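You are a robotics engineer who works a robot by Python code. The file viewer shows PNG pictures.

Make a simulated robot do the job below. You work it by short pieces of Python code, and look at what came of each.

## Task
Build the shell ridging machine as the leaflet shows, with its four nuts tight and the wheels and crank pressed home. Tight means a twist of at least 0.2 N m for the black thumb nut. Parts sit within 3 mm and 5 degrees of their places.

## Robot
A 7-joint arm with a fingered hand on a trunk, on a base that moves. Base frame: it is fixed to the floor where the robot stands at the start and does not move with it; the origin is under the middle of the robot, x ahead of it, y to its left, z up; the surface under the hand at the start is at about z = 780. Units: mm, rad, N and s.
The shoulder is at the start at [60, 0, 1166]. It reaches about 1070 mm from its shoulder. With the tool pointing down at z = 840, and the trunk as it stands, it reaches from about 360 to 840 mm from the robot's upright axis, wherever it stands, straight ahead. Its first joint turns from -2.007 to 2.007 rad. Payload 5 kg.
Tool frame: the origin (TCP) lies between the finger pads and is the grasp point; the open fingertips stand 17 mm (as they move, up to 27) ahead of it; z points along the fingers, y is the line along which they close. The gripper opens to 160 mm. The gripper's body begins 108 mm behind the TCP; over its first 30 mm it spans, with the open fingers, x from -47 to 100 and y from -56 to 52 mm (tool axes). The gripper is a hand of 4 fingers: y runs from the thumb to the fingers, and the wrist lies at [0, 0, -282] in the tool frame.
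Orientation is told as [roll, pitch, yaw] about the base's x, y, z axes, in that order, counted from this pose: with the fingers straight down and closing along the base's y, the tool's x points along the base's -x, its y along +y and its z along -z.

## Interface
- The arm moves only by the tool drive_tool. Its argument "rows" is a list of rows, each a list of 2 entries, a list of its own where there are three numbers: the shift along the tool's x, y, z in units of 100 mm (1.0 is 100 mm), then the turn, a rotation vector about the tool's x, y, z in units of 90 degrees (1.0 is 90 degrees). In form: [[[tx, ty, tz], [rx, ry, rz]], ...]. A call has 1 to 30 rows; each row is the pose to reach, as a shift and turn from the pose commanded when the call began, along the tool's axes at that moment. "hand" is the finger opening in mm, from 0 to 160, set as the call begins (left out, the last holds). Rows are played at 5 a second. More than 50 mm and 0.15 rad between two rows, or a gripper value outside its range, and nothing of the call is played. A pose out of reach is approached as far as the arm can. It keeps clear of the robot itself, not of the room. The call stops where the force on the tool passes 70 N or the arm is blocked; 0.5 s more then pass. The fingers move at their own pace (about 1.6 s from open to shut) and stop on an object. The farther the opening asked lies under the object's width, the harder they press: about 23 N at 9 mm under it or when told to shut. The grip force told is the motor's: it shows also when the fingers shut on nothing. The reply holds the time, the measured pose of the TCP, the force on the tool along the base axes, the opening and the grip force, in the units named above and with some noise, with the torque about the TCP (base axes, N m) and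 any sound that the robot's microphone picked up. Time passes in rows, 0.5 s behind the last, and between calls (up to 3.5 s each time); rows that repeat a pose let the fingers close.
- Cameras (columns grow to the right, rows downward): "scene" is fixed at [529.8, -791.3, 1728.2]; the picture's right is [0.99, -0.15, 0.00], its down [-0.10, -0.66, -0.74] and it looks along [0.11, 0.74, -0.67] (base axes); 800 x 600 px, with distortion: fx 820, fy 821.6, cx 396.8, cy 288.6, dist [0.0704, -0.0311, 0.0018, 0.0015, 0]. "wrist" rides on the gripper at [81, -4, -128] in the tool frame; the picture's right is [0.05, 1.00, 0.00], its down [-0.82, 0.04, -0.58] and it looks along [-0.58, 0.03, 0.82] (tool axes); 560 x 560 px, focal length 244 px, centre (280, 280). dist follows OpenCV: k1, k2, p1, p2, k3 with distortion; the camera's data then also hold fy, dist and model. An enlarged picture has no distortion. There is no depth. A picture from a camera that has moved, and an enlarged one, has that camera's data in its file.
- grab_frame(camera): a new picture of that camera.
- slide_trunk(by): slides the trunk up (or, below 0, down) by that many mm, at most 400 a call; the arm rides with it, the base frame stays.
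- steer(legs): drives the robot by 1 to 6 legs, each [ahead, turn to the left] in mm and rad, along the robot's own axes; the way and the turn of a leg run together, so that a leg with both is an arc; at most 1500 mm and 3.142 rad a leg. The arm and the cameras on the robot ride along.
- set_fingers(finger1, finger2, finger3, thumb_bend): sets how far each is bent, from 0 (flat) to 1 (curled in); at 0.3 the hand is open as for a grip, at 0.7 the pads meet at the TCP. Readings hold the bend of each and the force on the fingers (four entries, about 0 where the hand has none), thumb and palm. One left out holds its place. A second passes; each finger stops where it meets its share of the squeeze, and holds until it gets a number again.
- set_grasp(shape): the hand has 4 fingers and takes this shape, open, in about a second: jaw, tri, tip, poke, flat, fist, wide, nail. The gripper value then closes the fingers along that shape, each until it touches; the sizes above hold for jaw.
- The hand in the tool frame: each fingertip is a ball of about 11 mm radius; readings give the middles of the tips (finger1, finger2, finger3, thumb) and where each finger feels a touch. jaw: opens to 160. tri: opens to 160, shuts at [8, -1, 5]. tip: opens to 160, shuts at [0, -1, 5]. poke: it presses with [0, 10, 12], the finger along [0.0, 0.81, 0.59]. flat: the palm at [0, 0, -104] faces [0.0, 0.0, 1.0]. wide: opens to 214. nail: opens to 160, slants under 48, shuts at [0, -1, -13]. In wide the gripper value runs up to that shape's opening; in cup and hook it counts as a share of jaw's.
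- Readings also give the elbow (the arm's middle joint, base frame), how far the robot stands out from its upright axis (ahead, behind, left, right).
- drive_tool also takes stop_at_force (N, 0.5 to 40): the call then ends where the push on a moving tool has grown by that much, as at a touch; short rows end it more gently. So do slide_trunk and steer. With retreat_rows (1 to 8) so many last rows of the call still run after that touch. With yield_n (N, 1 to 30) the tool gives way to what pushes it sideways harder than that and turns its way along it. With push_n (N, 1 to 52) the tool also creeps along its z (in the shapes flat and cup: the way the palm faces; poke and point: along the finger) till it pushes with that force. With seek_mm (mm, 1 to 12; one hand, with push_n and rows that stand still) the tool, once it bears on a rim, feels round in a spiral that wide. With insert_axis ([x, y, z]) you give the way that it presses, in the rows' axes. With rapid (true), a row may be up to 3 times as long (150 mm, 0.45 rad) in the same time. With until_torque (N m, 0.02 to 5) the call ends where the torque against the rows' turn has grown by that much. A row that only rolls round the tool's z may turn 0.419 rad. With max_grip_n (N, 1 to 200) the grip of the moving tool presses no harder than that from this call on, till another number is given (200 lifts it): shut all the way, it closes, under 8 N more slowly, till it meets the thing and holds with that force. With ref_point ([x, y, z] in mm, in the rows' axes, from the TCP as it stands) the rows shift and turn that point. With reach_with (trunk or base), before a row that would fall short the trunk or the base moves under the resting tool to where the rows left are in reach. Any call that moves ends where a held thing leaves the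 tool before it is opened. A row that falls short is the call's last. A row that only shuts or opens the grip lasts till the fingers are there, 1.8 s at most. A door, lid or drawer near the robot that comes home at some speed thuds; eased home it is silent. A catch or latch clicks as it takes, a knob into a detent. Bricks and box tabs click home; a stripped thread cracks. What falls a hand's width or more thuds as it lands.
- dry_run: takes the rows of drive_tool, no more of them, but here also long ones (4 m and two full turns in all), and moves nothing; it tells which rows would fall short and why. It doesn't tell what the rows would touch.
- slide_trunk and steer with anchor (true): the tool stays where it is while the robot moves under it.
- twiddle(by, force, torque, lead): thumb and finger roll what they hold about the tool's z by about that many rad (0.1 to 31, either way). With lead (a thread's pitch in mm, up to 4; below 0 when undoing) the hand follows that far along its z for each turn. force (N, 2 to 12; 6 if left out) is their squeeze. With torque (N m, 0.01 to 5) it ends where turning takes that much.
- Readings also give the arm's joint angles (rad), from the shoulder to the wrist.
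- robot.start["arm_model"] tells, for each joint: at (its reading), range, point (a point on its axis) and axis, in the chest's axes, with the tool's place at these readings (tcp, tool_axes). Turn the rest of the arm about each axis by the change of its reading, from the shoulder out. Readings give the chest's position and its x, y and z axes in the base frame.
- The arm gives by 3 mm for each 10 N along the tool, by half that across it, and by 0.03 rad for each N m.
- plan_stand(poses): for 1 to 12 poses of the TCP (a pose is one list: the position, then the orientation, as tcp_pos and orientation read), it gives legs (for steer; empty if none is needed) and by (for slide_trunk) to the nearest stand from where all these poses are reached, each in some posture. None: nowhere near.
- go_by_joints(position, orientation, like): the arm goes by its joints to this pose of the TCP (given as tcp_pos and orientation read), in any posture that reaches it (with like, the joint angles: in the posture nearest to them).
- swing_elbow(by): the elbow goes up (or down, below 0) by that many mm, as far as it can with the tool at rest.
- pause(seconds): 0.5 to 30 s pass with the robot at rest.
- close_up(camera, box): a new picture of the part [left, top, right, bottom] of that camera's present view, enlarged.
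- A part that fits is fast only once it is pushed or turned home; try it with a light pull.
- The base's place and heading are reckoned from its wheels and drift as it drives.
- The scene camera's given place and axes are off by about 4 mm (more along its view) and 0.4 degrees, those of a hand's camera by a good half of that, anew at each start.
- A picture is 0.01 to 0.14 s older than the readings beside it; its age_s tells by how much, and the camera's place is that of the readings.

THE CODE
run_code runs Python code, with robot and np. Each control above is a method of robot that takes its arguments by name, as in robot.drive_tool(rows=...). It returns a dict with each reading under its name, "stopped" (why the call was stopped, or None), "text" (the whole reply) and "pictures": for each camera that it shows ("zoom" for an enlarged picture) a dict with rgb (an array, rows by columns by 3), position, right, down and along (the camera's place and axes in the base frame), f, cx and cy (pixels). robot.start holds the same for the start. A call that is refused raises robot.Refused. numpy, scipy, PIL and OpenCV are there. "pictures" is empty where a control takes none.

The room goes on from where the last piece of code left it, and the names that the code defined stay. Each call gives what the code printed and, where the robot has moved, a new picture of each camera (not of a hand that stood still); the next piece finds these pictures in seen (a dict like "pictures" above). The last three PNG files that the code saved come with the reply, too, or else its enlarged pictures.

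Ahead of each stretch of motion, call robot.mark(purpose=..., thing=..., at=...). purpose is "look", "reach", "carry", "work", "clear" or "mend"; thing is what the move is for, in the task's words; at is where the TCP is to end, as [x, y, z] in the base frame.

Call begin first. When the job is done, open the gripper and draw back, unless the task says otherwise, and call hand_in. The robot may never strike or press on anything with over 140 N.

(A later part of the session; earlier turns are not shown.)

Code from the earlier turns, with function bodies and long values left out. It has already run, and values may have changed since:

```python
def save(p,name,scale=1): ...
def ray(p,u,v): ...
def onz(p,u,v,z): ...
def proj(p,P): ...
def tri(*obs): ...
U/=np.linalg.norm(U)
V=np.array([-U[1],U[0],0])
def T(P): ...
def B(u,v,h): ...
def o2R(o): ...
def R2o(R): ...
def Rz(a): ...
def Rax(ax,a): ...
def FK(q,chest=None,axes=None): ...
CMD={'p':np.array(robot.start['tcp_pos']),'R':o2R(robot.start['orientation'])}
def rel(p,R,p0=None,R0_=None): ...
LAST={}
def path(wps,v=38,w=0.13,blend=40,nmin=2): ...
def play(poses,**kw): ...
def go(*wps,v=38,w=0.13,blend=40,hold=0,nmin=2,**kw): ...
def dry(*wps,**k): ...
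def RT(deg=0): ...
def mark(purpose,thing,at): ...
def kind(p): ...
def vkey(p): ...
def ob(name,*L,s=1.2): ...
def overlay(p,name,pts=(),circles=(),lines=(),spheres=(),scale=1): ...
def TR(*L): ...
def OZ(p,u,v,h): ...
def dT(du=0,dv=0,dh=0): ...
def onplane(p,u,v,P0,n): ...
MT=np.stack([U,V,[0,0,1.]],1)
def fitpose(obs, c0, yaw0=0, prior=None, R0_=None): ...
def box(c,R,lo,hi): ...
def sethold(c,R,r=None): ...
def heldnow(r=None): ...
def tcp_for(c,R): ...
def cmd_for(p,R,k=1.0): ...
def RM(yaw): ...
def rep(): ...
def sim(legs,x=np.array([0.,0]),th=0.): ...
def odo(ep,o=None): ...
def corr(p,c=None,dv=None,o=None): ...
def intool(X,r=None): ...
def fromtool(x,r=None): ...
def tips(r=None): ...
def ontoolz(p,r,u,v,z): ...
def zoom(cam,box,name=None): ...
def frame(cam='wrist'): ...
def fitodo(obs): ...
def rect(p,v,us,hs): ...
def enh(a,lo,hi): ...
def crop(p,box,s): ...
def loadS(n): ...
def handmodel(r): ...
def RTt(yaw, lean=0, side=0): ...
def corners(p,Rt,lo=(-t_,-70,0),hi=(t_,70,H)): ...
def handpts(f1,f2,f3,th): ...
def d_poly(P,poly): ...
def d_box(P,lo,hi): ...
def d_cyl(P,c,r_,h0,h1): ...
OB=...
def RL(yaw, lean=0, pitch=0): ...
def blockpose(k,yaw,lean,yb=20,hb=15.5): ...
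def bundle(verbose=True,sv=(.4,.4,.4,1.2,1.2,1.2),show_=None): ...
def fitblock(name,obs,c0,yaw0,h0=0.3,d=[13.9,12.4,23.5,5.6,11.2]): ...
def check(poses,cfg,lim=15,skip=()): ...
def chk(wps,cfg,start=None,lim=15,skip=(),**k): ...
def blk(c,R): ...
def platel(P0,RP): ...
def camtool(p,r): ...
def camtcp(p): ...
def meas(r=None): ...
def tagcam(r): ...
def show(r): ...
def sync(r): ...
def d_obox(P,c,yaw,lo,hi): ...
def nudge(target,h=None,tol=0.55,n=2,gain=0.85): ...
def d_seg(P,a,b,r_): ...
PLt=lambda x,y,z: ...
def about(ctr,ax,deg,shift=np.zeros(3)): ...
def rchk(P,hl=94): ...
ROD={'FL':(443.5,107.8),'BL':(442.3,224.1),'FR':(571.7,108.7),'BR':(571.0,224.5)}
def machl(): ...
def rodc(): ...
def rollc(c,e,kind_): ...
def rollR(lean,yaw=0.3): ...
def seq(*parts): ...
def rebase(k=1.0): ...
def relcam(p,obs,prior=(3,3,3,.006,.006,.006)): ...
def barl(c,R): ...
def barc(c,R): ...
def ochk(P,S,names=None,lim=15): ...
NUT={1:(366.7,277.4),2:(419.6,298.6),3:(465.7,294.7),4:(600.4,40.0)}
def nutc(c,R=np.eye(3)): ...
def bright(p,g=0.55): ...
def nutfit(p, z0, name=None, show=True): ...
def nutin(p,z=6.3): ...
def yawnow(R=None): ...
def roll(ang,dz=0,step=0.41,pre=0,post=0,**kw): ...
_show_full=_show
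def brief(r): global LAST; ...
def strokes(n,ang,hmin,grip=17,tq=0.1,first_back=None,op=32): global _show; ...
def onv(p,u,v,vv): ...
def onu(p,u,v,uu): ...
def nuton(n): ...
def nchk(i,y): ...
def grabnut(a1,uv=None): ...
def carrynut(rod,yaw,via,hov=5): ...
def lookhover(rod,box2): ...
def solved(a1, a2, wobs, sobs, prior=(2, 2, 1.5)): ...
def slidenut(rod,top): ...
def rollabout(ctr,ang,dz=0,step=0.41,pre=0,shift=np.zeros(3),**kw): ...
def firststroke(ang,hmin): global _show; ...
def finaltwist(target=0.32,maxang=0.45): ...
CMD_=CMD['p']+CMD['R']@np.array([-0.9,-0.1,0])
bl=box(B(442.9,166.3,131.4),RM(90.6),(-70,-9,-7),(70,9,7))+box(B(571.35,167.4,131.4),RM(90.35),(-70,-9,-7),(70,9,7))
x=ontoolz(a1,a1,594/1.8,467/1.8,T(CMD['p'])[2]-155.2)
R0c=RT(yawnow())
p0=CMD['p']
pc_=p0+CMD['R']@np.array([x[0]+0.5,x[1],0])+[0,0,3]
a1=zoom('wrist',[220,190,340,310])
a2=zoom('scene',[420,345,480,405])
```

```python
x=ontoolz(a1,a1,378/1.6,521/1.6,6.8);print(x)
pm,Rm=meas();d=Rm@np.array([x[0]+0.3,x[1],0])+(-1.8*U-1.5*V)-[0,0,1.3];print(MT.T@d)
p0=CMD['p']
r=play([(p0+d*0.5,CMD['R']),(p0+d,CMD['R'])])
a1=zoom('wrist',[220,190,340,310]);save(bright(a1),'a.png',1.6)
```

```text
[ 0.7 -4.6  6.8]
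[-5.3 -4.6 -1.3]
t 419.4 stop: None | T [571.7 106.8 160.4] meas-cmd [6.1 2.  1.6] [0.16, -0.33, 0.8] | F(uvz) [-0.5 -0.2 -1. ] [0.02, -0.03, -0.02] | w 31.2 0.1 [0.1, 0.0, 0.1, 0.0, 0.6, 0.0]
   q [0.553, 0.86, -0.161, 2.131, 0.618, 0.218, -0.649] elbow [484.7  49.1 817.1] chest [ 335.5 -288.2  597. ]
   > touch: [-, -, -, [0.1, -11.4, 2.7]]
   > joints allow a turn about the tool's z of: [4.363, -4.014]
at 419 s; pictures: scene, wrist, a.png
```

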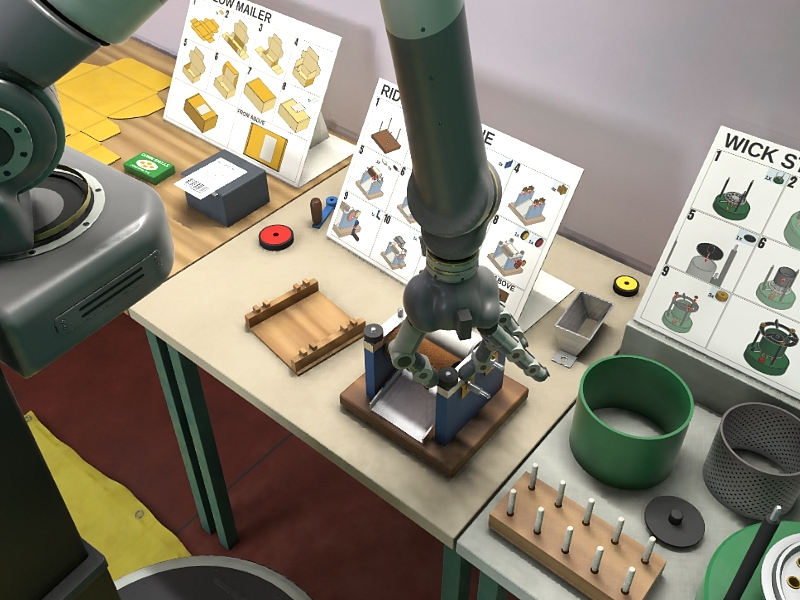

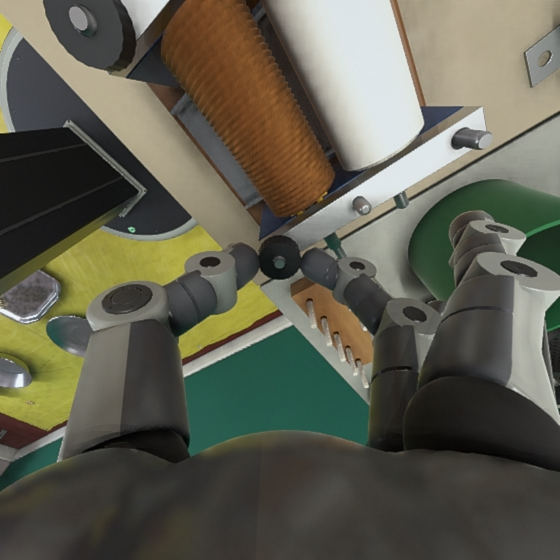

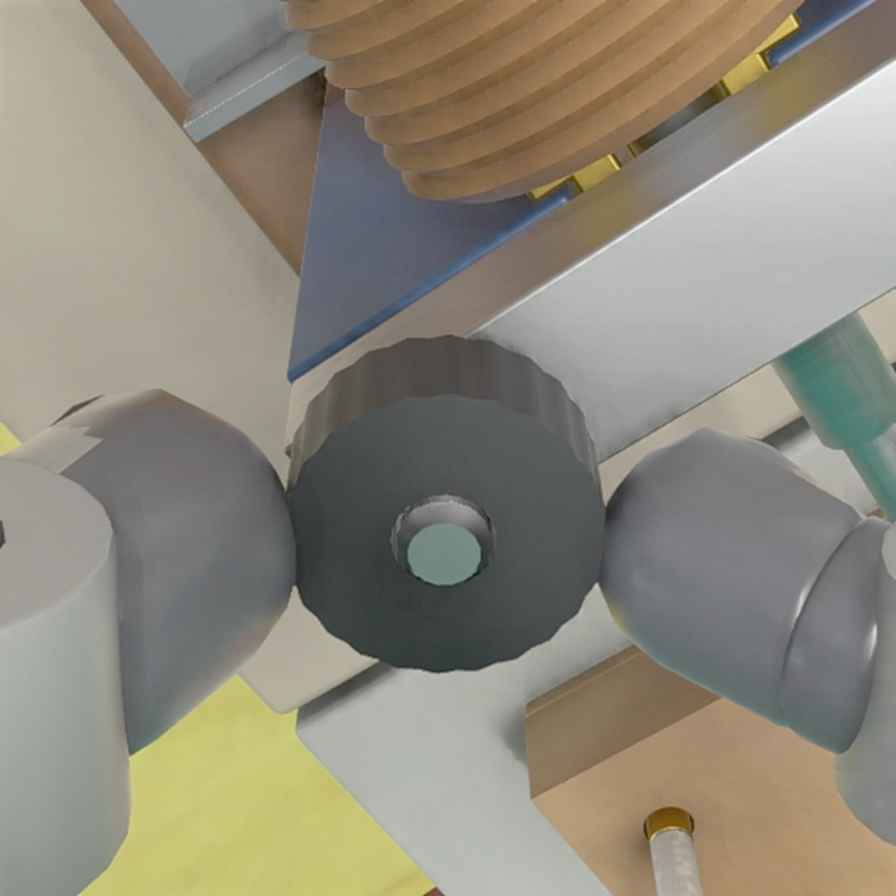

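```python
rebase(1.0)
mark('work','black thumb nut',B(*ROD['FR'],160))
_show=brief;r=play([(CMD['p']+CMD['R']@np.array([0,1.0,0.2]),CMD['R'])],hand=18,max_grip_n=200);_show=_show_full
r=strokes(4,3.3,160.0,grip=18,first_back=0)
a1=zoom('wrist',[220,190,340,310]);save(bright(a1),'a.png',1.6)
a2=zoom('scene',[420,345,480,405]);overlay(bright(a2,.7),'b.png',circles=nutc(B(*ROD['FR'],147.6))+rodc(),scale=1.4);print(yawnow())
```

```text
0 t 422.6 h 160.0 w 22.1 g 11.0 F [-5.   0.6 -0.4] Fb 0 tz 0.03 touch [[0.1, 13.1, 5.4], [0.1, -12.2, 4.3]] J7 1.96 None 
1 t 428.6 h 160.0 w 23.8 g 14.8 F [-1.8  0.9  0.3] Fb [-0.2  0.2  0. ] tz 0.11 touch [[-0.7, 12.9, 6.6], [2.5, -14.1, 4.0]] J7 1.951 None 
2 t 434.7 h 161.3 w 21.7 g 10.5 F [ 3.  -4.5 -2.2] Fb [ 0.  -0.4 -0.2] tz 0.17 touch [[-3.5, 12.4, 6.3], [-1.1, -11.2, 6.8]] J7 1.922 stopped in row 10: the torque grew by the amount asked; the commanded pose is now the measured one 
-316.0842136481401
at 435 s; pictures: scene, wrist, a.png, b.png
```

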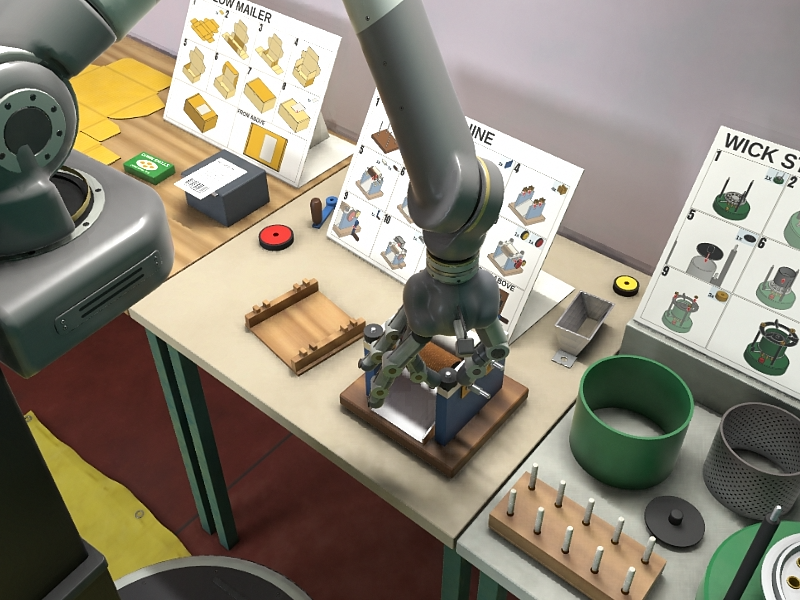

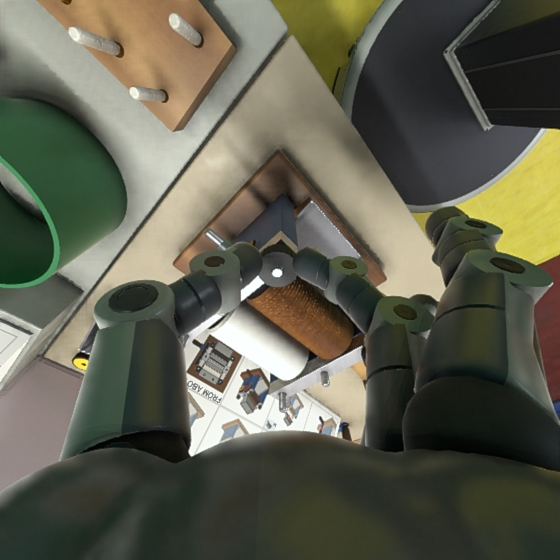

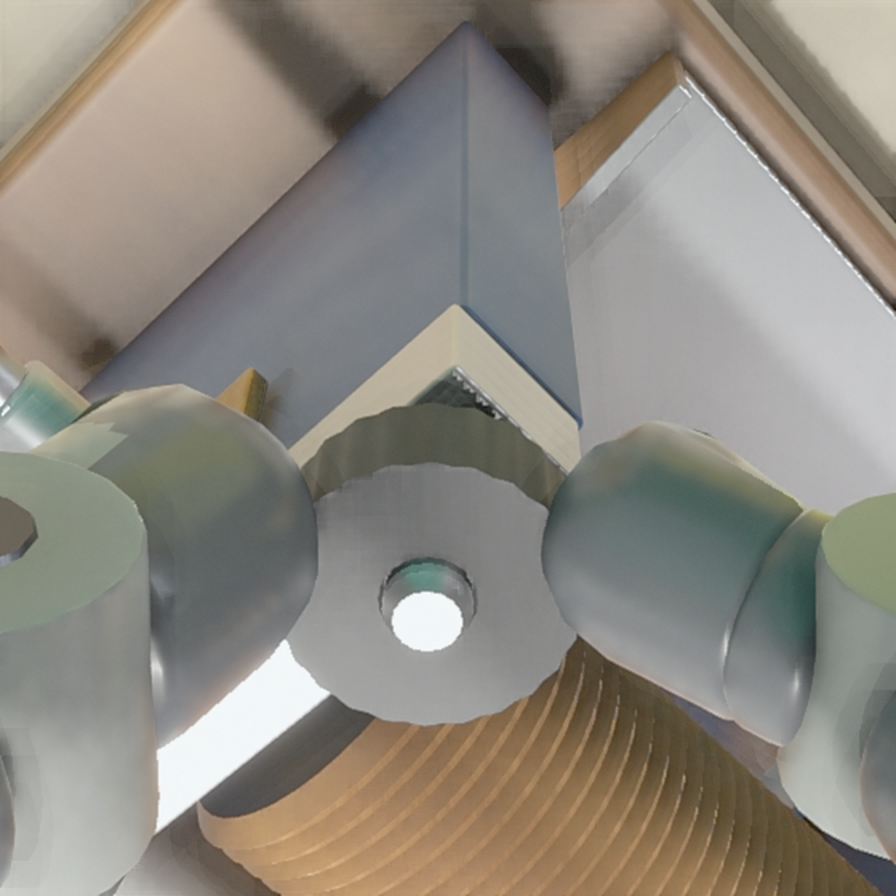

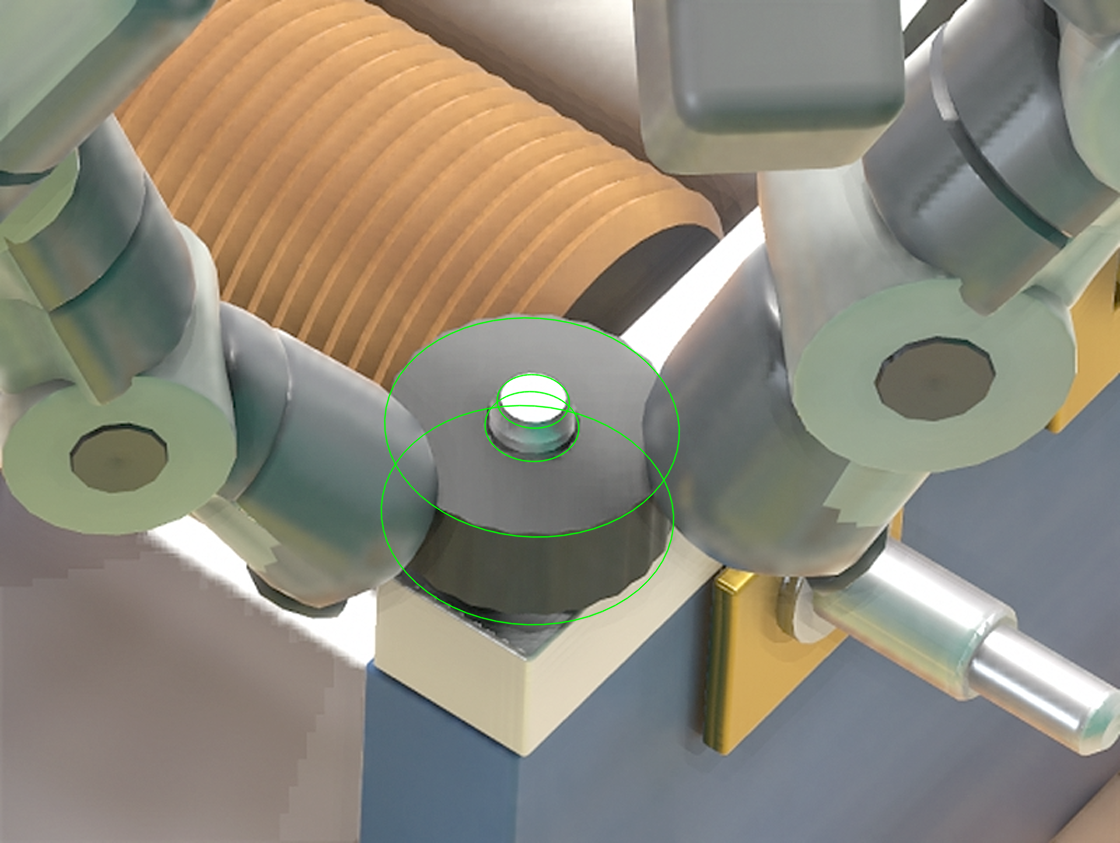

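```python
p0=CMD['p'];R0c=CMD['R'];d=R0c@np.array([-3.0,0,0.8])
r=play([(p0,R0c),(p0+d*.5,R0c@Rax([0,0,1],-0.08)),(p0+d,R0c@Rax([0,0,1],-0.2))],hand=32,max_grip_n=200)
a1=zoom('wrist',[220,190,340,310]);save(bright(a1),'a.png',1.6)
```

```text
t 437.2 stop: None | T [571.9 107.4 160.4] meas-cmd [-1.6  0.9 -0.1] [-0.01, 0.11, 0.52] | F(uvz) [0.3 0.  0.6] [0.04, -0.01, -0.01] | w 31.4 0.1 [0.0, 0.1, 0.1, 0.0, 0.0, 0.0]
   q [0.017, 1.077, -0.742, 2.131, 1.297, 0.733, 1.737] elbow [338.6 126.3 752.2] chest [ 335.1 -288.9  596.9]
   > joints allow a turn about the tool's z of: [1.396, -6.283]
at 437 s; pictures: scene, wrist, a.png
```

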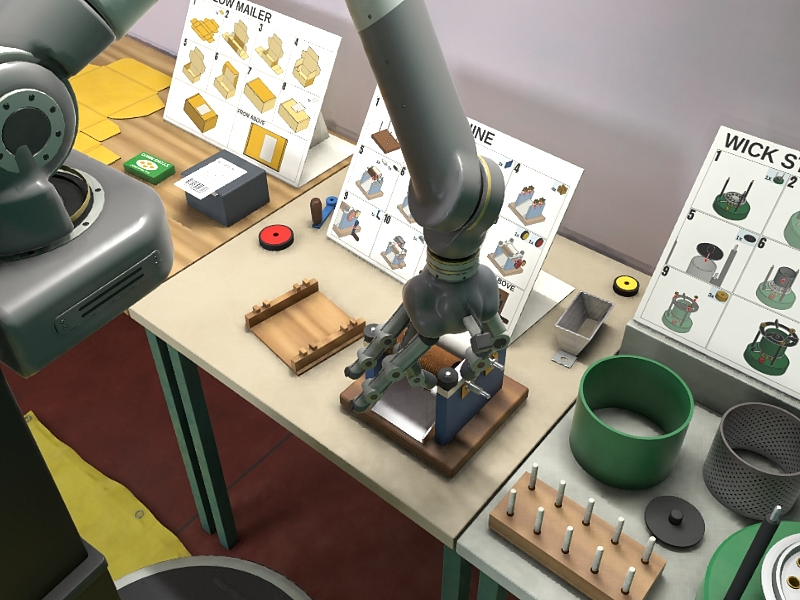

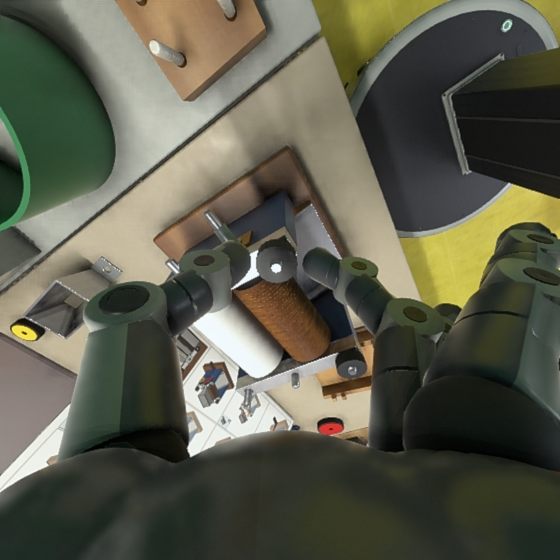

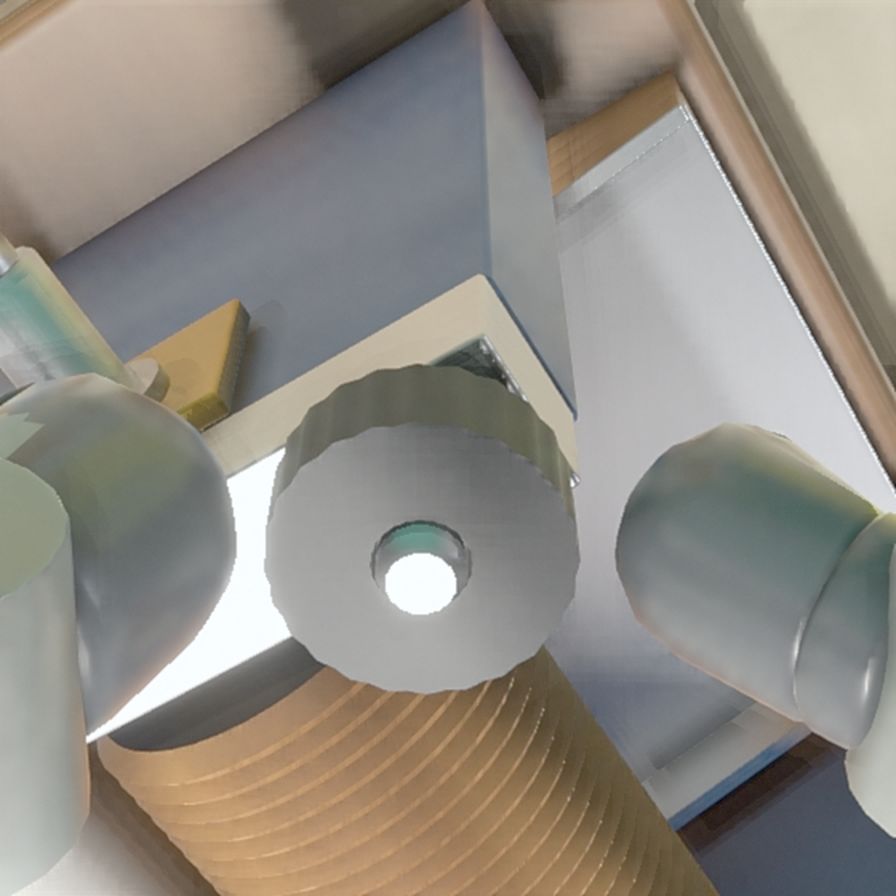

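```python
x=ontoolz(a1,a1,422/1.6,564/1.6,6.6);print(x)
z0=zoom('scene',[432,363,466,393])
p1=CMD['p']+CMD['R']@np.array([x[0]+0.4,x[1]+0.2,0.3])
r=play([(p1,CMD['R'])])
r=play([(p1,CMD['R'])],hand=14,max_grip_n=200);t0=r['ft_torque'][2]
r=roll(0.55,0,step=0.05,until_torque=0.3);print(r['ft_torque'],yawnow())
z1_=zoom('scene',[432,363,466,393]);save(bright(z0,.5),'a.png');save(bright(z1_,.5),'b.png')
```

```text
[-3.3 -0.6  6.6]
t 437.9 stop: None | T [571.4 109.  160.6] meas-cmd [0.  0.4 0.4] [-0.07, 0.21, 0.48] | F(uvz) [ 0.   0.  -0.3] [-0.0, 0.01, 0.0] | w 31.3 0.0 [0.1, 0.1, 0.1, 0.1, 0.1, 0.1]
   q [0.012, 1.079, -0.742, 2.129, 1.295, 0.733, 1.747] elbow [338.  128.1 750.3] chest [ 335.2 -289.   596.9]
   > joints allow a turn about the tool's z of: [1.396, -6.283]
t 439.2 stop: None | T [571.3 109.  160.1] meas-cmd [-0.   0.5 -0.1] [0.0, 0.16, 0.48] | F(uvz) [ 2.   1.4 -0.3] [0.04, -0.03, 0.03] | w 22.6 22.1 [0.1, 19.3, 0.1, 0.0, 20.9, 0.0]
   q [0.012, 1.079, -0.74, 2.131, 1.302, 0.73, 1.742] elbow [338.  128.1 750.3] chest [ 335.4 -288.8  596.9]
   > mean force: [0.61, -0.28, 0.08]
   > touch: [-, [-0.2, 13.7, 6.2], -, [0.5, -13.3, 5.3]]
   > joints allow a turn about the tool's z of: [1.396, -6.283]
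t 443.1 stop: stopped in row 12: the torque grew by the amount asked; the commanded pose is now the measured one | T [570.1 110.2 162.9] meas-cmd [0. 0. 0.] [0.0, 0.0, 0.0] | F(uvz) [ 1.  -0.8 -0.3] [0.05, -0.05, 0.23] | w 21.7 19.5 [0.0, 16.8, 0.0, 0.0, 16.7, 0.0]
   q [-0.038, 1.112, -0.794, 2.135, 1.316, 0.794, 2.21] elbow [319.  132.6 742.2] chest [ 335.2 -289.1  596.8]
   > touch: [-, [-0.9, 12.6, 8.0], -, [1.5, -12.8, 7.8]]
   > joints allow a turn about the tool's z of: [0.873, -6.283]
[0.0, -0.07, 0.23] -331.9829296120006
at 443 s; pictures: scene, wrist, a.png, b.png
```

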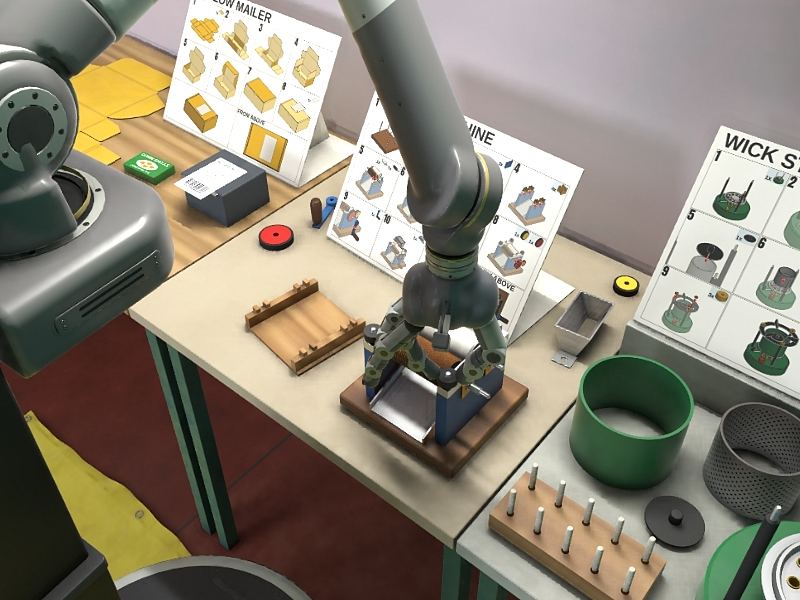

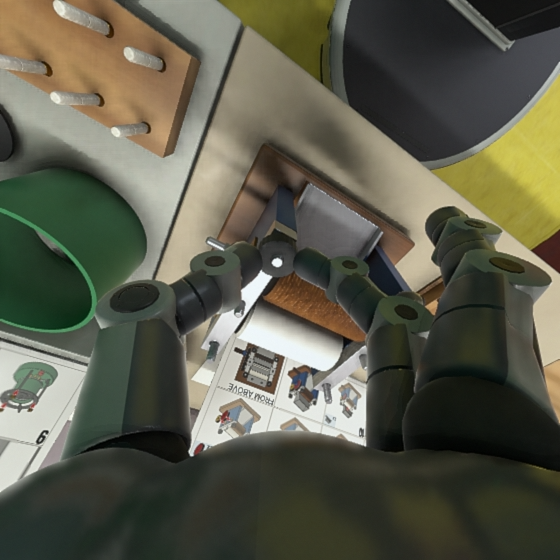

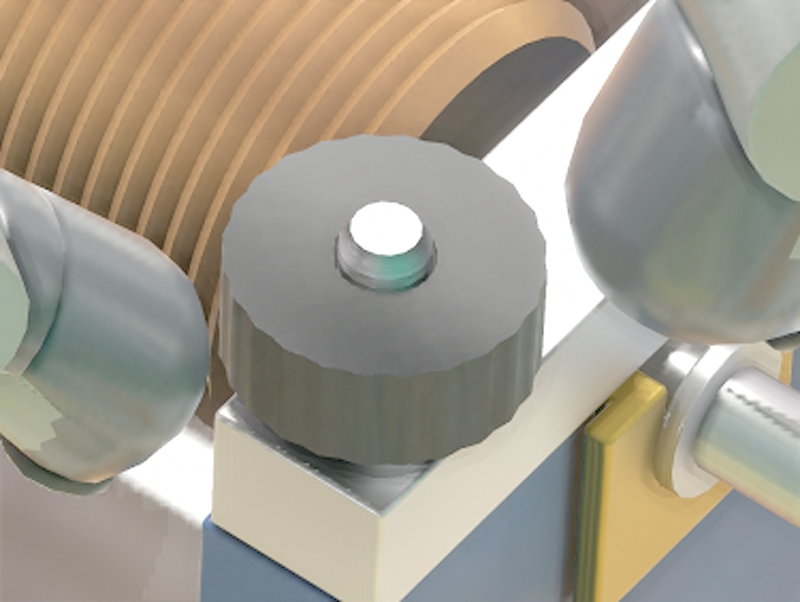

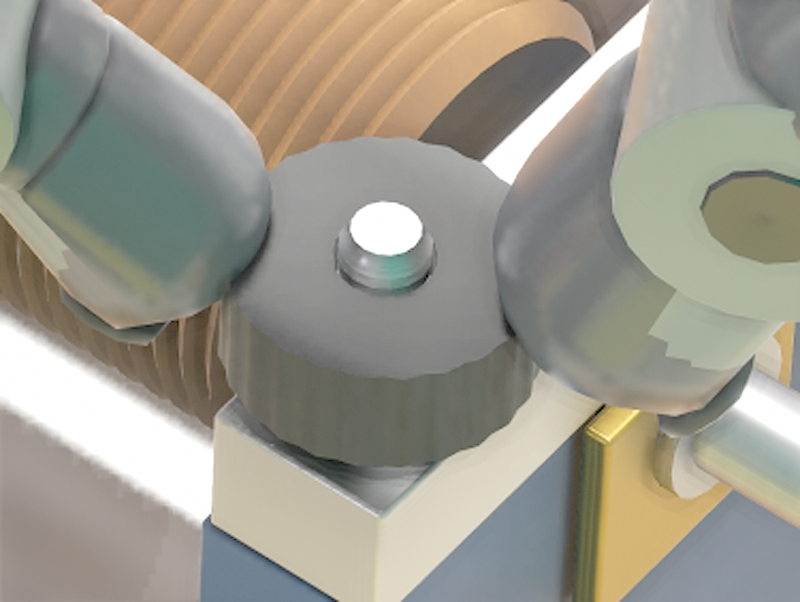

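```python
r=roll(0.14,1.5,step=0.03,pre=1,hand=11,until_torque=0.11);print(r['ft_torque'],yawnow())
z1_=zoom('scene',[432,363,466,393]);save(bright(z1_,.5),'b.png')
```

```text
t 445.0 stop: stopped in row 5: the torque grew by the amount asked; the commanded pose is now the measured one | T [571.3 110.2 162.3] meas-cmd [0. 0. 0.] [0.0, 0.0, 0.0] | F(uvz) [ 0.  -1.2  0.2] [0.01, -0.05, 0.27] | w 21.0 11.3 [0.1, 15.8, 0.1, 0.0, 14.8, 0.1]
   q [-0.049, 1.117, -0.806, 2.133, 1.306, 0.805, 2.286] elbow [316.9 130.2 739.6] chest [ 334.9 -289.1  596.9]
   > touch: [-, [-0.3, 12.8, 8.1], -, [1.8, -12.9, 9.9]]
   > joints allow a turn about the tool's z of: [0.698, -6.283]
[-0.03, -0.04, 0.27] -335.87582695224154
at 445 s; pictures: scene, wrist, b.png
```

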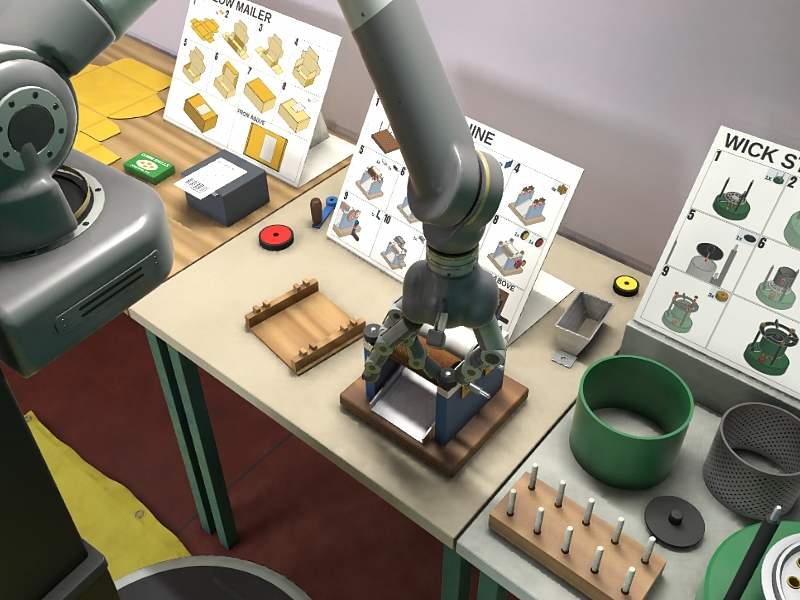

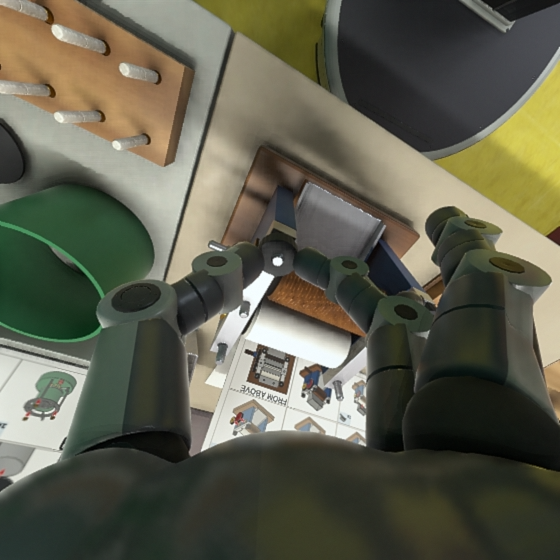

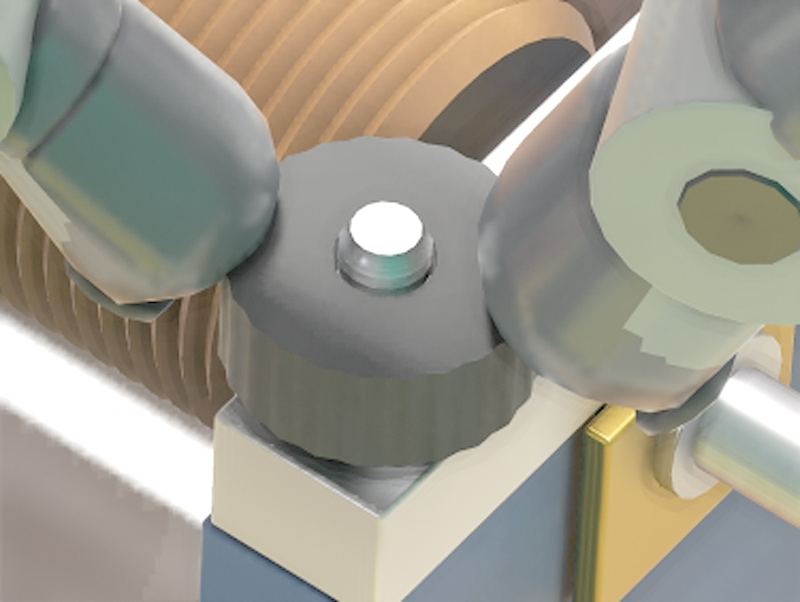

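```python
nuton('FR')
for y in (36,40,44): nchk(2,y)
Rg=RT(-320);pg=B(*NUT[2],19.5)
wps=[(B(470,230,215),RT(-325)),(B(418,300,175),Rg),(B(*NUT[2],42),Rg)]
rows=[(CMD['p'],CMD['R'])]+[(dT(0,0,z),CMD['R']) for z in (2,10,24)]
sv=dict(CMD);CMD['p']=rows[-1][0];rest=path([(dT(-5,5,18),None)]+wps);CMD.update(sv)
m=check(rest,(124,28,124,-30.5),12,['nut2'])
tx=robot.dry_run(rows=[rel(p,R) for p,R in rows+rest])['text'][:150];print(tx)
if m>3 and tx.startswith('every'):
    mark('clear','black thumb nut',dT(0,0,30));r=play(rows,hand=36,max_grip_n=10);rebase(0.5)
    mark('reach','black thumb nut',pg);r=play(rest[1:]);print(r['fingertips'])
    a1=zoom('wrist',[190,160,370,340]);overlay(bright(a1),'a.png',circles=nutc(B(*NUT[2],7.8))+nutc(B(*NUT[3],7.8)),scale=1.5)
```

```text
clear: {'rodBL': (8.6, 'cam', [420.0, 299.0, 30.0]), 'white': (5.2, 'cam', [420.0, 299.0, 20.0]), 'cradle': (-3.0, 'f1', [420.0, 299.0, 20.0]), 'barL': (3.0, 'cam', [420.0, 299.0, 20.0]), 'nut3': (4.9, 'thumb', [420.0, 299.0, 20.0])}
clear: {'rodBL': (8.6, 'cam', [420.0, 299.0, 30.0]), 'white': (5.2, 'cam', [420.0, 299.0, 20.0]), 'barL': (3.0, 'cam', [420.0, 299.0, 20.0]), 'nut3': (6.5, 'thumb', [420.0, 299.0, 20.0])}
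clear: {'plateL': (9.0, 'palm', [420.0, 299.0, 20.0]), 'base': (8.6, 'f2', [420.0, 299.0, 20.0]), 'white': (7.3, 'cam', [420.0, 299.0, 20.0]), 'cradle': (4.8, 'f1', [420.0, 299.0, 20.0]), 'barL': (6.1, 'cam', [420.0, 299.0, 20.0]), 'nut3': (7.0, 'thumb', [420.0, 299.0, 20.0])}
clear: {'plateL': (9.0, 'palm', [420.0, 299.0, 20.0]), 'base': (8.5, 'f2', [420.0, 299.0, 20.0]), 'white': (7.3, 'cam', [420.0, 299.0, 20.0]), 'barL': (6.1, 'cam', [420.0, 299.0, 20.0]), 'nut3': (8.1, 'thumb', [420.0, 299.0, 20.0])}
clear: {'leaf': (9.1, 'thumb', [420.0, 299.0, 20.0]), 'plateL': (5.7, 'palm', [420.0, 299.0, 20.0]), 'base': (6.0, 'f2', [420.0, 299.0, 20.0]), 'cradle': (8.8, 'f3', [420.0, 299.0, 20.0]), 'barL': (4.3, 'palm', [420.0, 299.0, 20.0]), 'nut3': (9.1, 'thumb', [420.0, 299.0, 20.0])}
clear: {'plateL': (5.7, 'palm', [420.0, 299.0, 20.0]), 'base': (5.9, 'f2', [420.0, 299.0, 20.0]), 'barL': (4.3, 'palm', [420.0, 299.0, 20.0]), 'nut3': (9.7, 'thumb', [420.0, 299.0, 20.0])}
clear: {}
every row is in reach
fingertips at the last pose, as now bent (base frame): [[655.0, 134.0, 819.0], [734.0, 150.0, 817.0], [666.0, 192.0, 820.0], [77
t 447.1 stop: None | T [571.  110.2 188.4] meas-cmd [-0.3  0.   2.1] [-0.03, 0.14, -0.48] | F(uvz) [-0.3  0.3  0.4] [0.06, 0.02, 0.02] | w 35.4 0.0 [0.0, 0.1, 0.0, 0.0, 0.0, 0.0]
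   q [-0.075, 1.068, -0.846, 2.155, 1.234, 0.826, 2.332] elbow [311.4 125.1 759.8] chest [ 335.4 -288.8  596.9]
   > joints allow a turn about the tool's z of: [0.698, -6.283]
t 449.9 stop: None | T [421. 299.  42.] meas-cmd [1.4 0.4 0. ] [-0.11, 0.04, -0.38] | F(uvz) [-0.8  0.3 -0.4] [0.01, 0.01, 0.0] | w 35.4 0.0 [0.1, 0.0, 0.1, 0.0, 0.0, 0.0]
   q [-0.284, 1.44, -0.698, 1.578, 1.159, 0.827, 2.742] elbow [221.9 143.6 616.5] chest [ 335.1 -288.9  596.9]
   > joints allow a turn about the tool's z of: [0.349, -6.283]
[[29.7, 122.5, -12.9], [-0.2, 28.4, 6.9], [-29.8, 125.0, -14.4], [-0.2, -29.9, 3.3]]
at 450 s; pictures: scene, wrist, a.png
```

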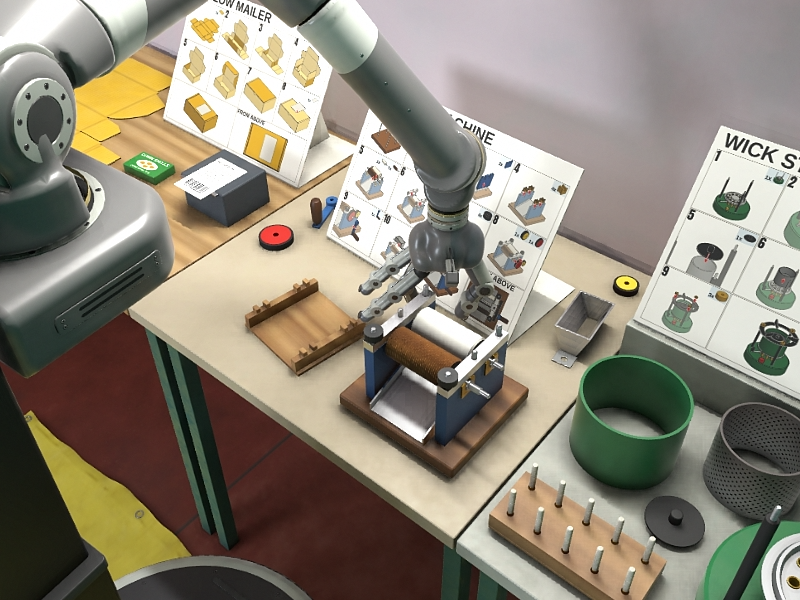

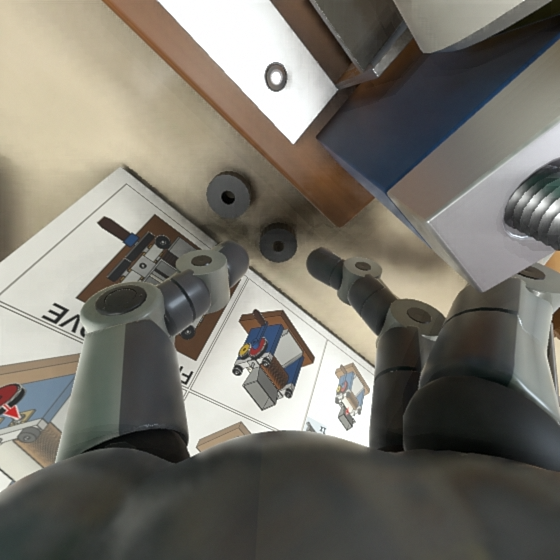

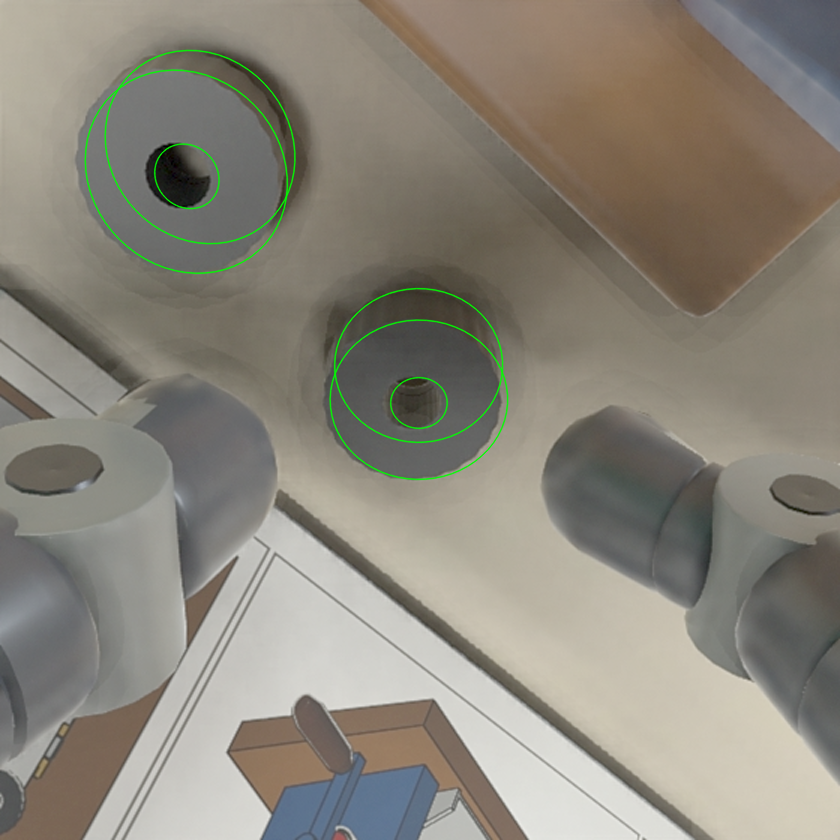

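```python
def downnut(a1,uv,zt=5.6):
    pc,Rc=camtcp(a1);z0=T(pc)[2]-13.8
    ct=ontoolz(a1,a1,*uv,z0);print('top in tool',ct)
    d=ct-[-0.3,-0.3,zt]
    r=go((CMD['p']+CMD['R']@np.array([d[0],d[1],4]),None),(CMD['p']+CMD['R']@d,None),v=7,blend=3,stop_at_force=4)
    return r,zoom('wrist',[220,200,340,320])
r,a1=downnut(a1,(413/1.5,403/1.5));save(bright(a1),'b.png',1.2)
if not r.get('touch'):
    r=play([(CMD['p'],CMD['R'])]*4,hand=16,max_grip_n=10);print(r['fingertips'])
a1=zoom('wrist',[220,200,340,320]);save(bright(a1),'a.png',1.5)
```

```text
top in tool [-0.7  0.5 28.2]
t 451.5 stop: None | T [419.7 298.7  21.8] meas-cmd [0.9 0.3 2.4] [0.01, 0.12, -0.29] | F(uvz) [ 0.2 -0.1 -0.2] [0.01, 0.0, 0.0] | w 35.4 0.0 [0.0, 0.0, 0.0, 0.0, 0.0, 0.1]
   q [-0.272, 1.485, -0.682, 1.536, 1.183, 0.806, 2.747] elbow [225.6 144.  598.5] chest [ 335.1 -288.9  596.9]
   > joints allow a turn about the tool's z of: [0.349, -6.283]
t 453.3 stop: None | T [419.6 298.9  21.6] meas-cmd [0.9 0.5 2.3] [0.03, 0.12, -0.3] | F(uvz) [0.  0.  0.7] [-0.0, -0.05, 0.01] | w 21.7 9.8 [0.0, 8.7, 0.1, 0.0, 8.8, 0.1]
   q [-0.272, 1.485, -0.682, 1.536, 1.183, 0.806, 2.747] elbow [221.6 145.7 596.5] chest [ 335.1 -288.9  596.9]
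   > mean force: [-0.08, -0.03, 0.21]
   > touch: [-, [-0.6, 12.1, 6.1], -, [0.7, -14.2, 5.3]]
   > joints allow a turn about the tool's z of: [0.349, -6.283]
[[30.1, 104.4, 1.9], [0.4, 20.6, 6.2], [-29.9, 98.3, 3.3], [0.0, -24.0, 4.2]]
at 453 s; pictures: scene, wrist, b.png, a.png
```

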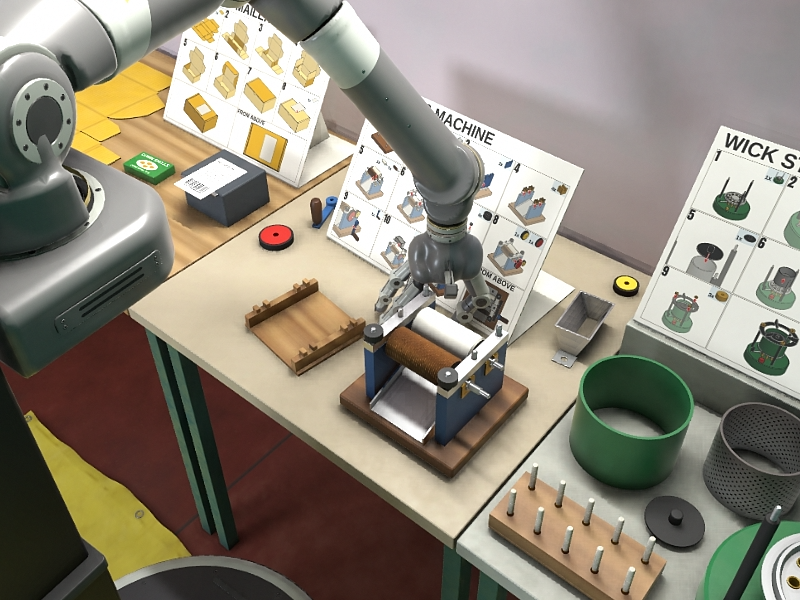

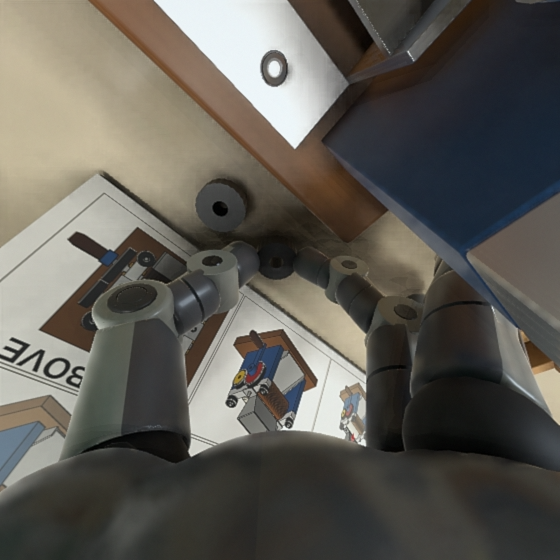

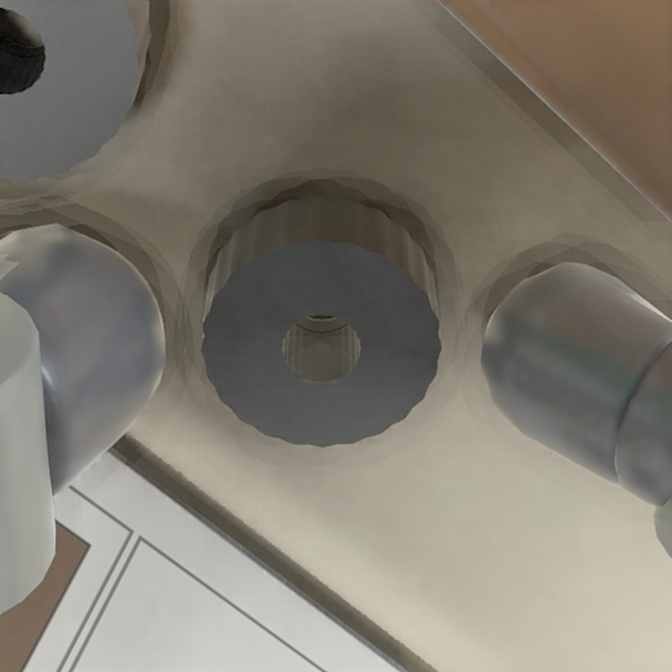

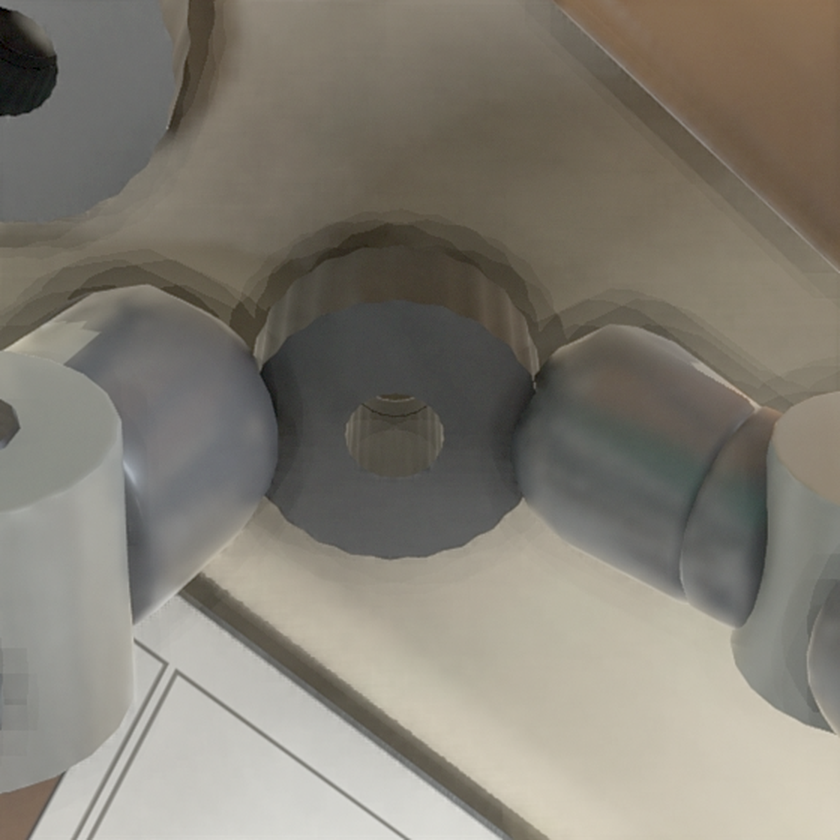

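```python
nt=ontoolz(a1,a1,395/1.5,436/1.5,5.8);print(nt);OB.pop('nut2',None);rebase(0.5)
p0=CMD['p']
rows,m,ph=carrynut('BR',-147,[(p0+[0,0,110],None),(p0+[0,0,175]+U*25,RT(-300)),(B(540,245,215),RT(-200))])
if m>4:
    mark('carry','black thumb nut',ph-[0,0,18]);r=play(rows)
    a1,a2=lookhover('BR',[470,290,530,350])
```

```text
[-0.4 -0.8  5.8]
clear: {'barL': (10.2, 'palm', [419.0, 299.0, 39.0])}
t 459.4 stop: None | T [571.2 225.1 180.9] meas-cmd [-0.2 -0.2 -1.9] [-0.16, 0.02, -0.29] | F(uvz) [-0.4 -0.6 -0.6] [-0.0, 0.01, 0.0] | w 21.6 9.8 [0.1, 8.6, 0.0, 0.0, 8.7, 0.0]
   q [0.442, 0.908, -0.161, 1.829, 0.18, 0.499, 0.129] elbow [456.6  73.3 801.7] chest [ 335.2 -288.9  596.9]
   > touch: [-, [-0.8, 12.7, 6.3], -, [1.3, -14.5, 4.5]]
   > joints allow a turn about the tool's z of: [3.84, -4.014]
nut [570.8 224.3 175.1] rod (571.0, 224.5)
at 459 s; pictures: scene, wrist, a.png, b.png
```

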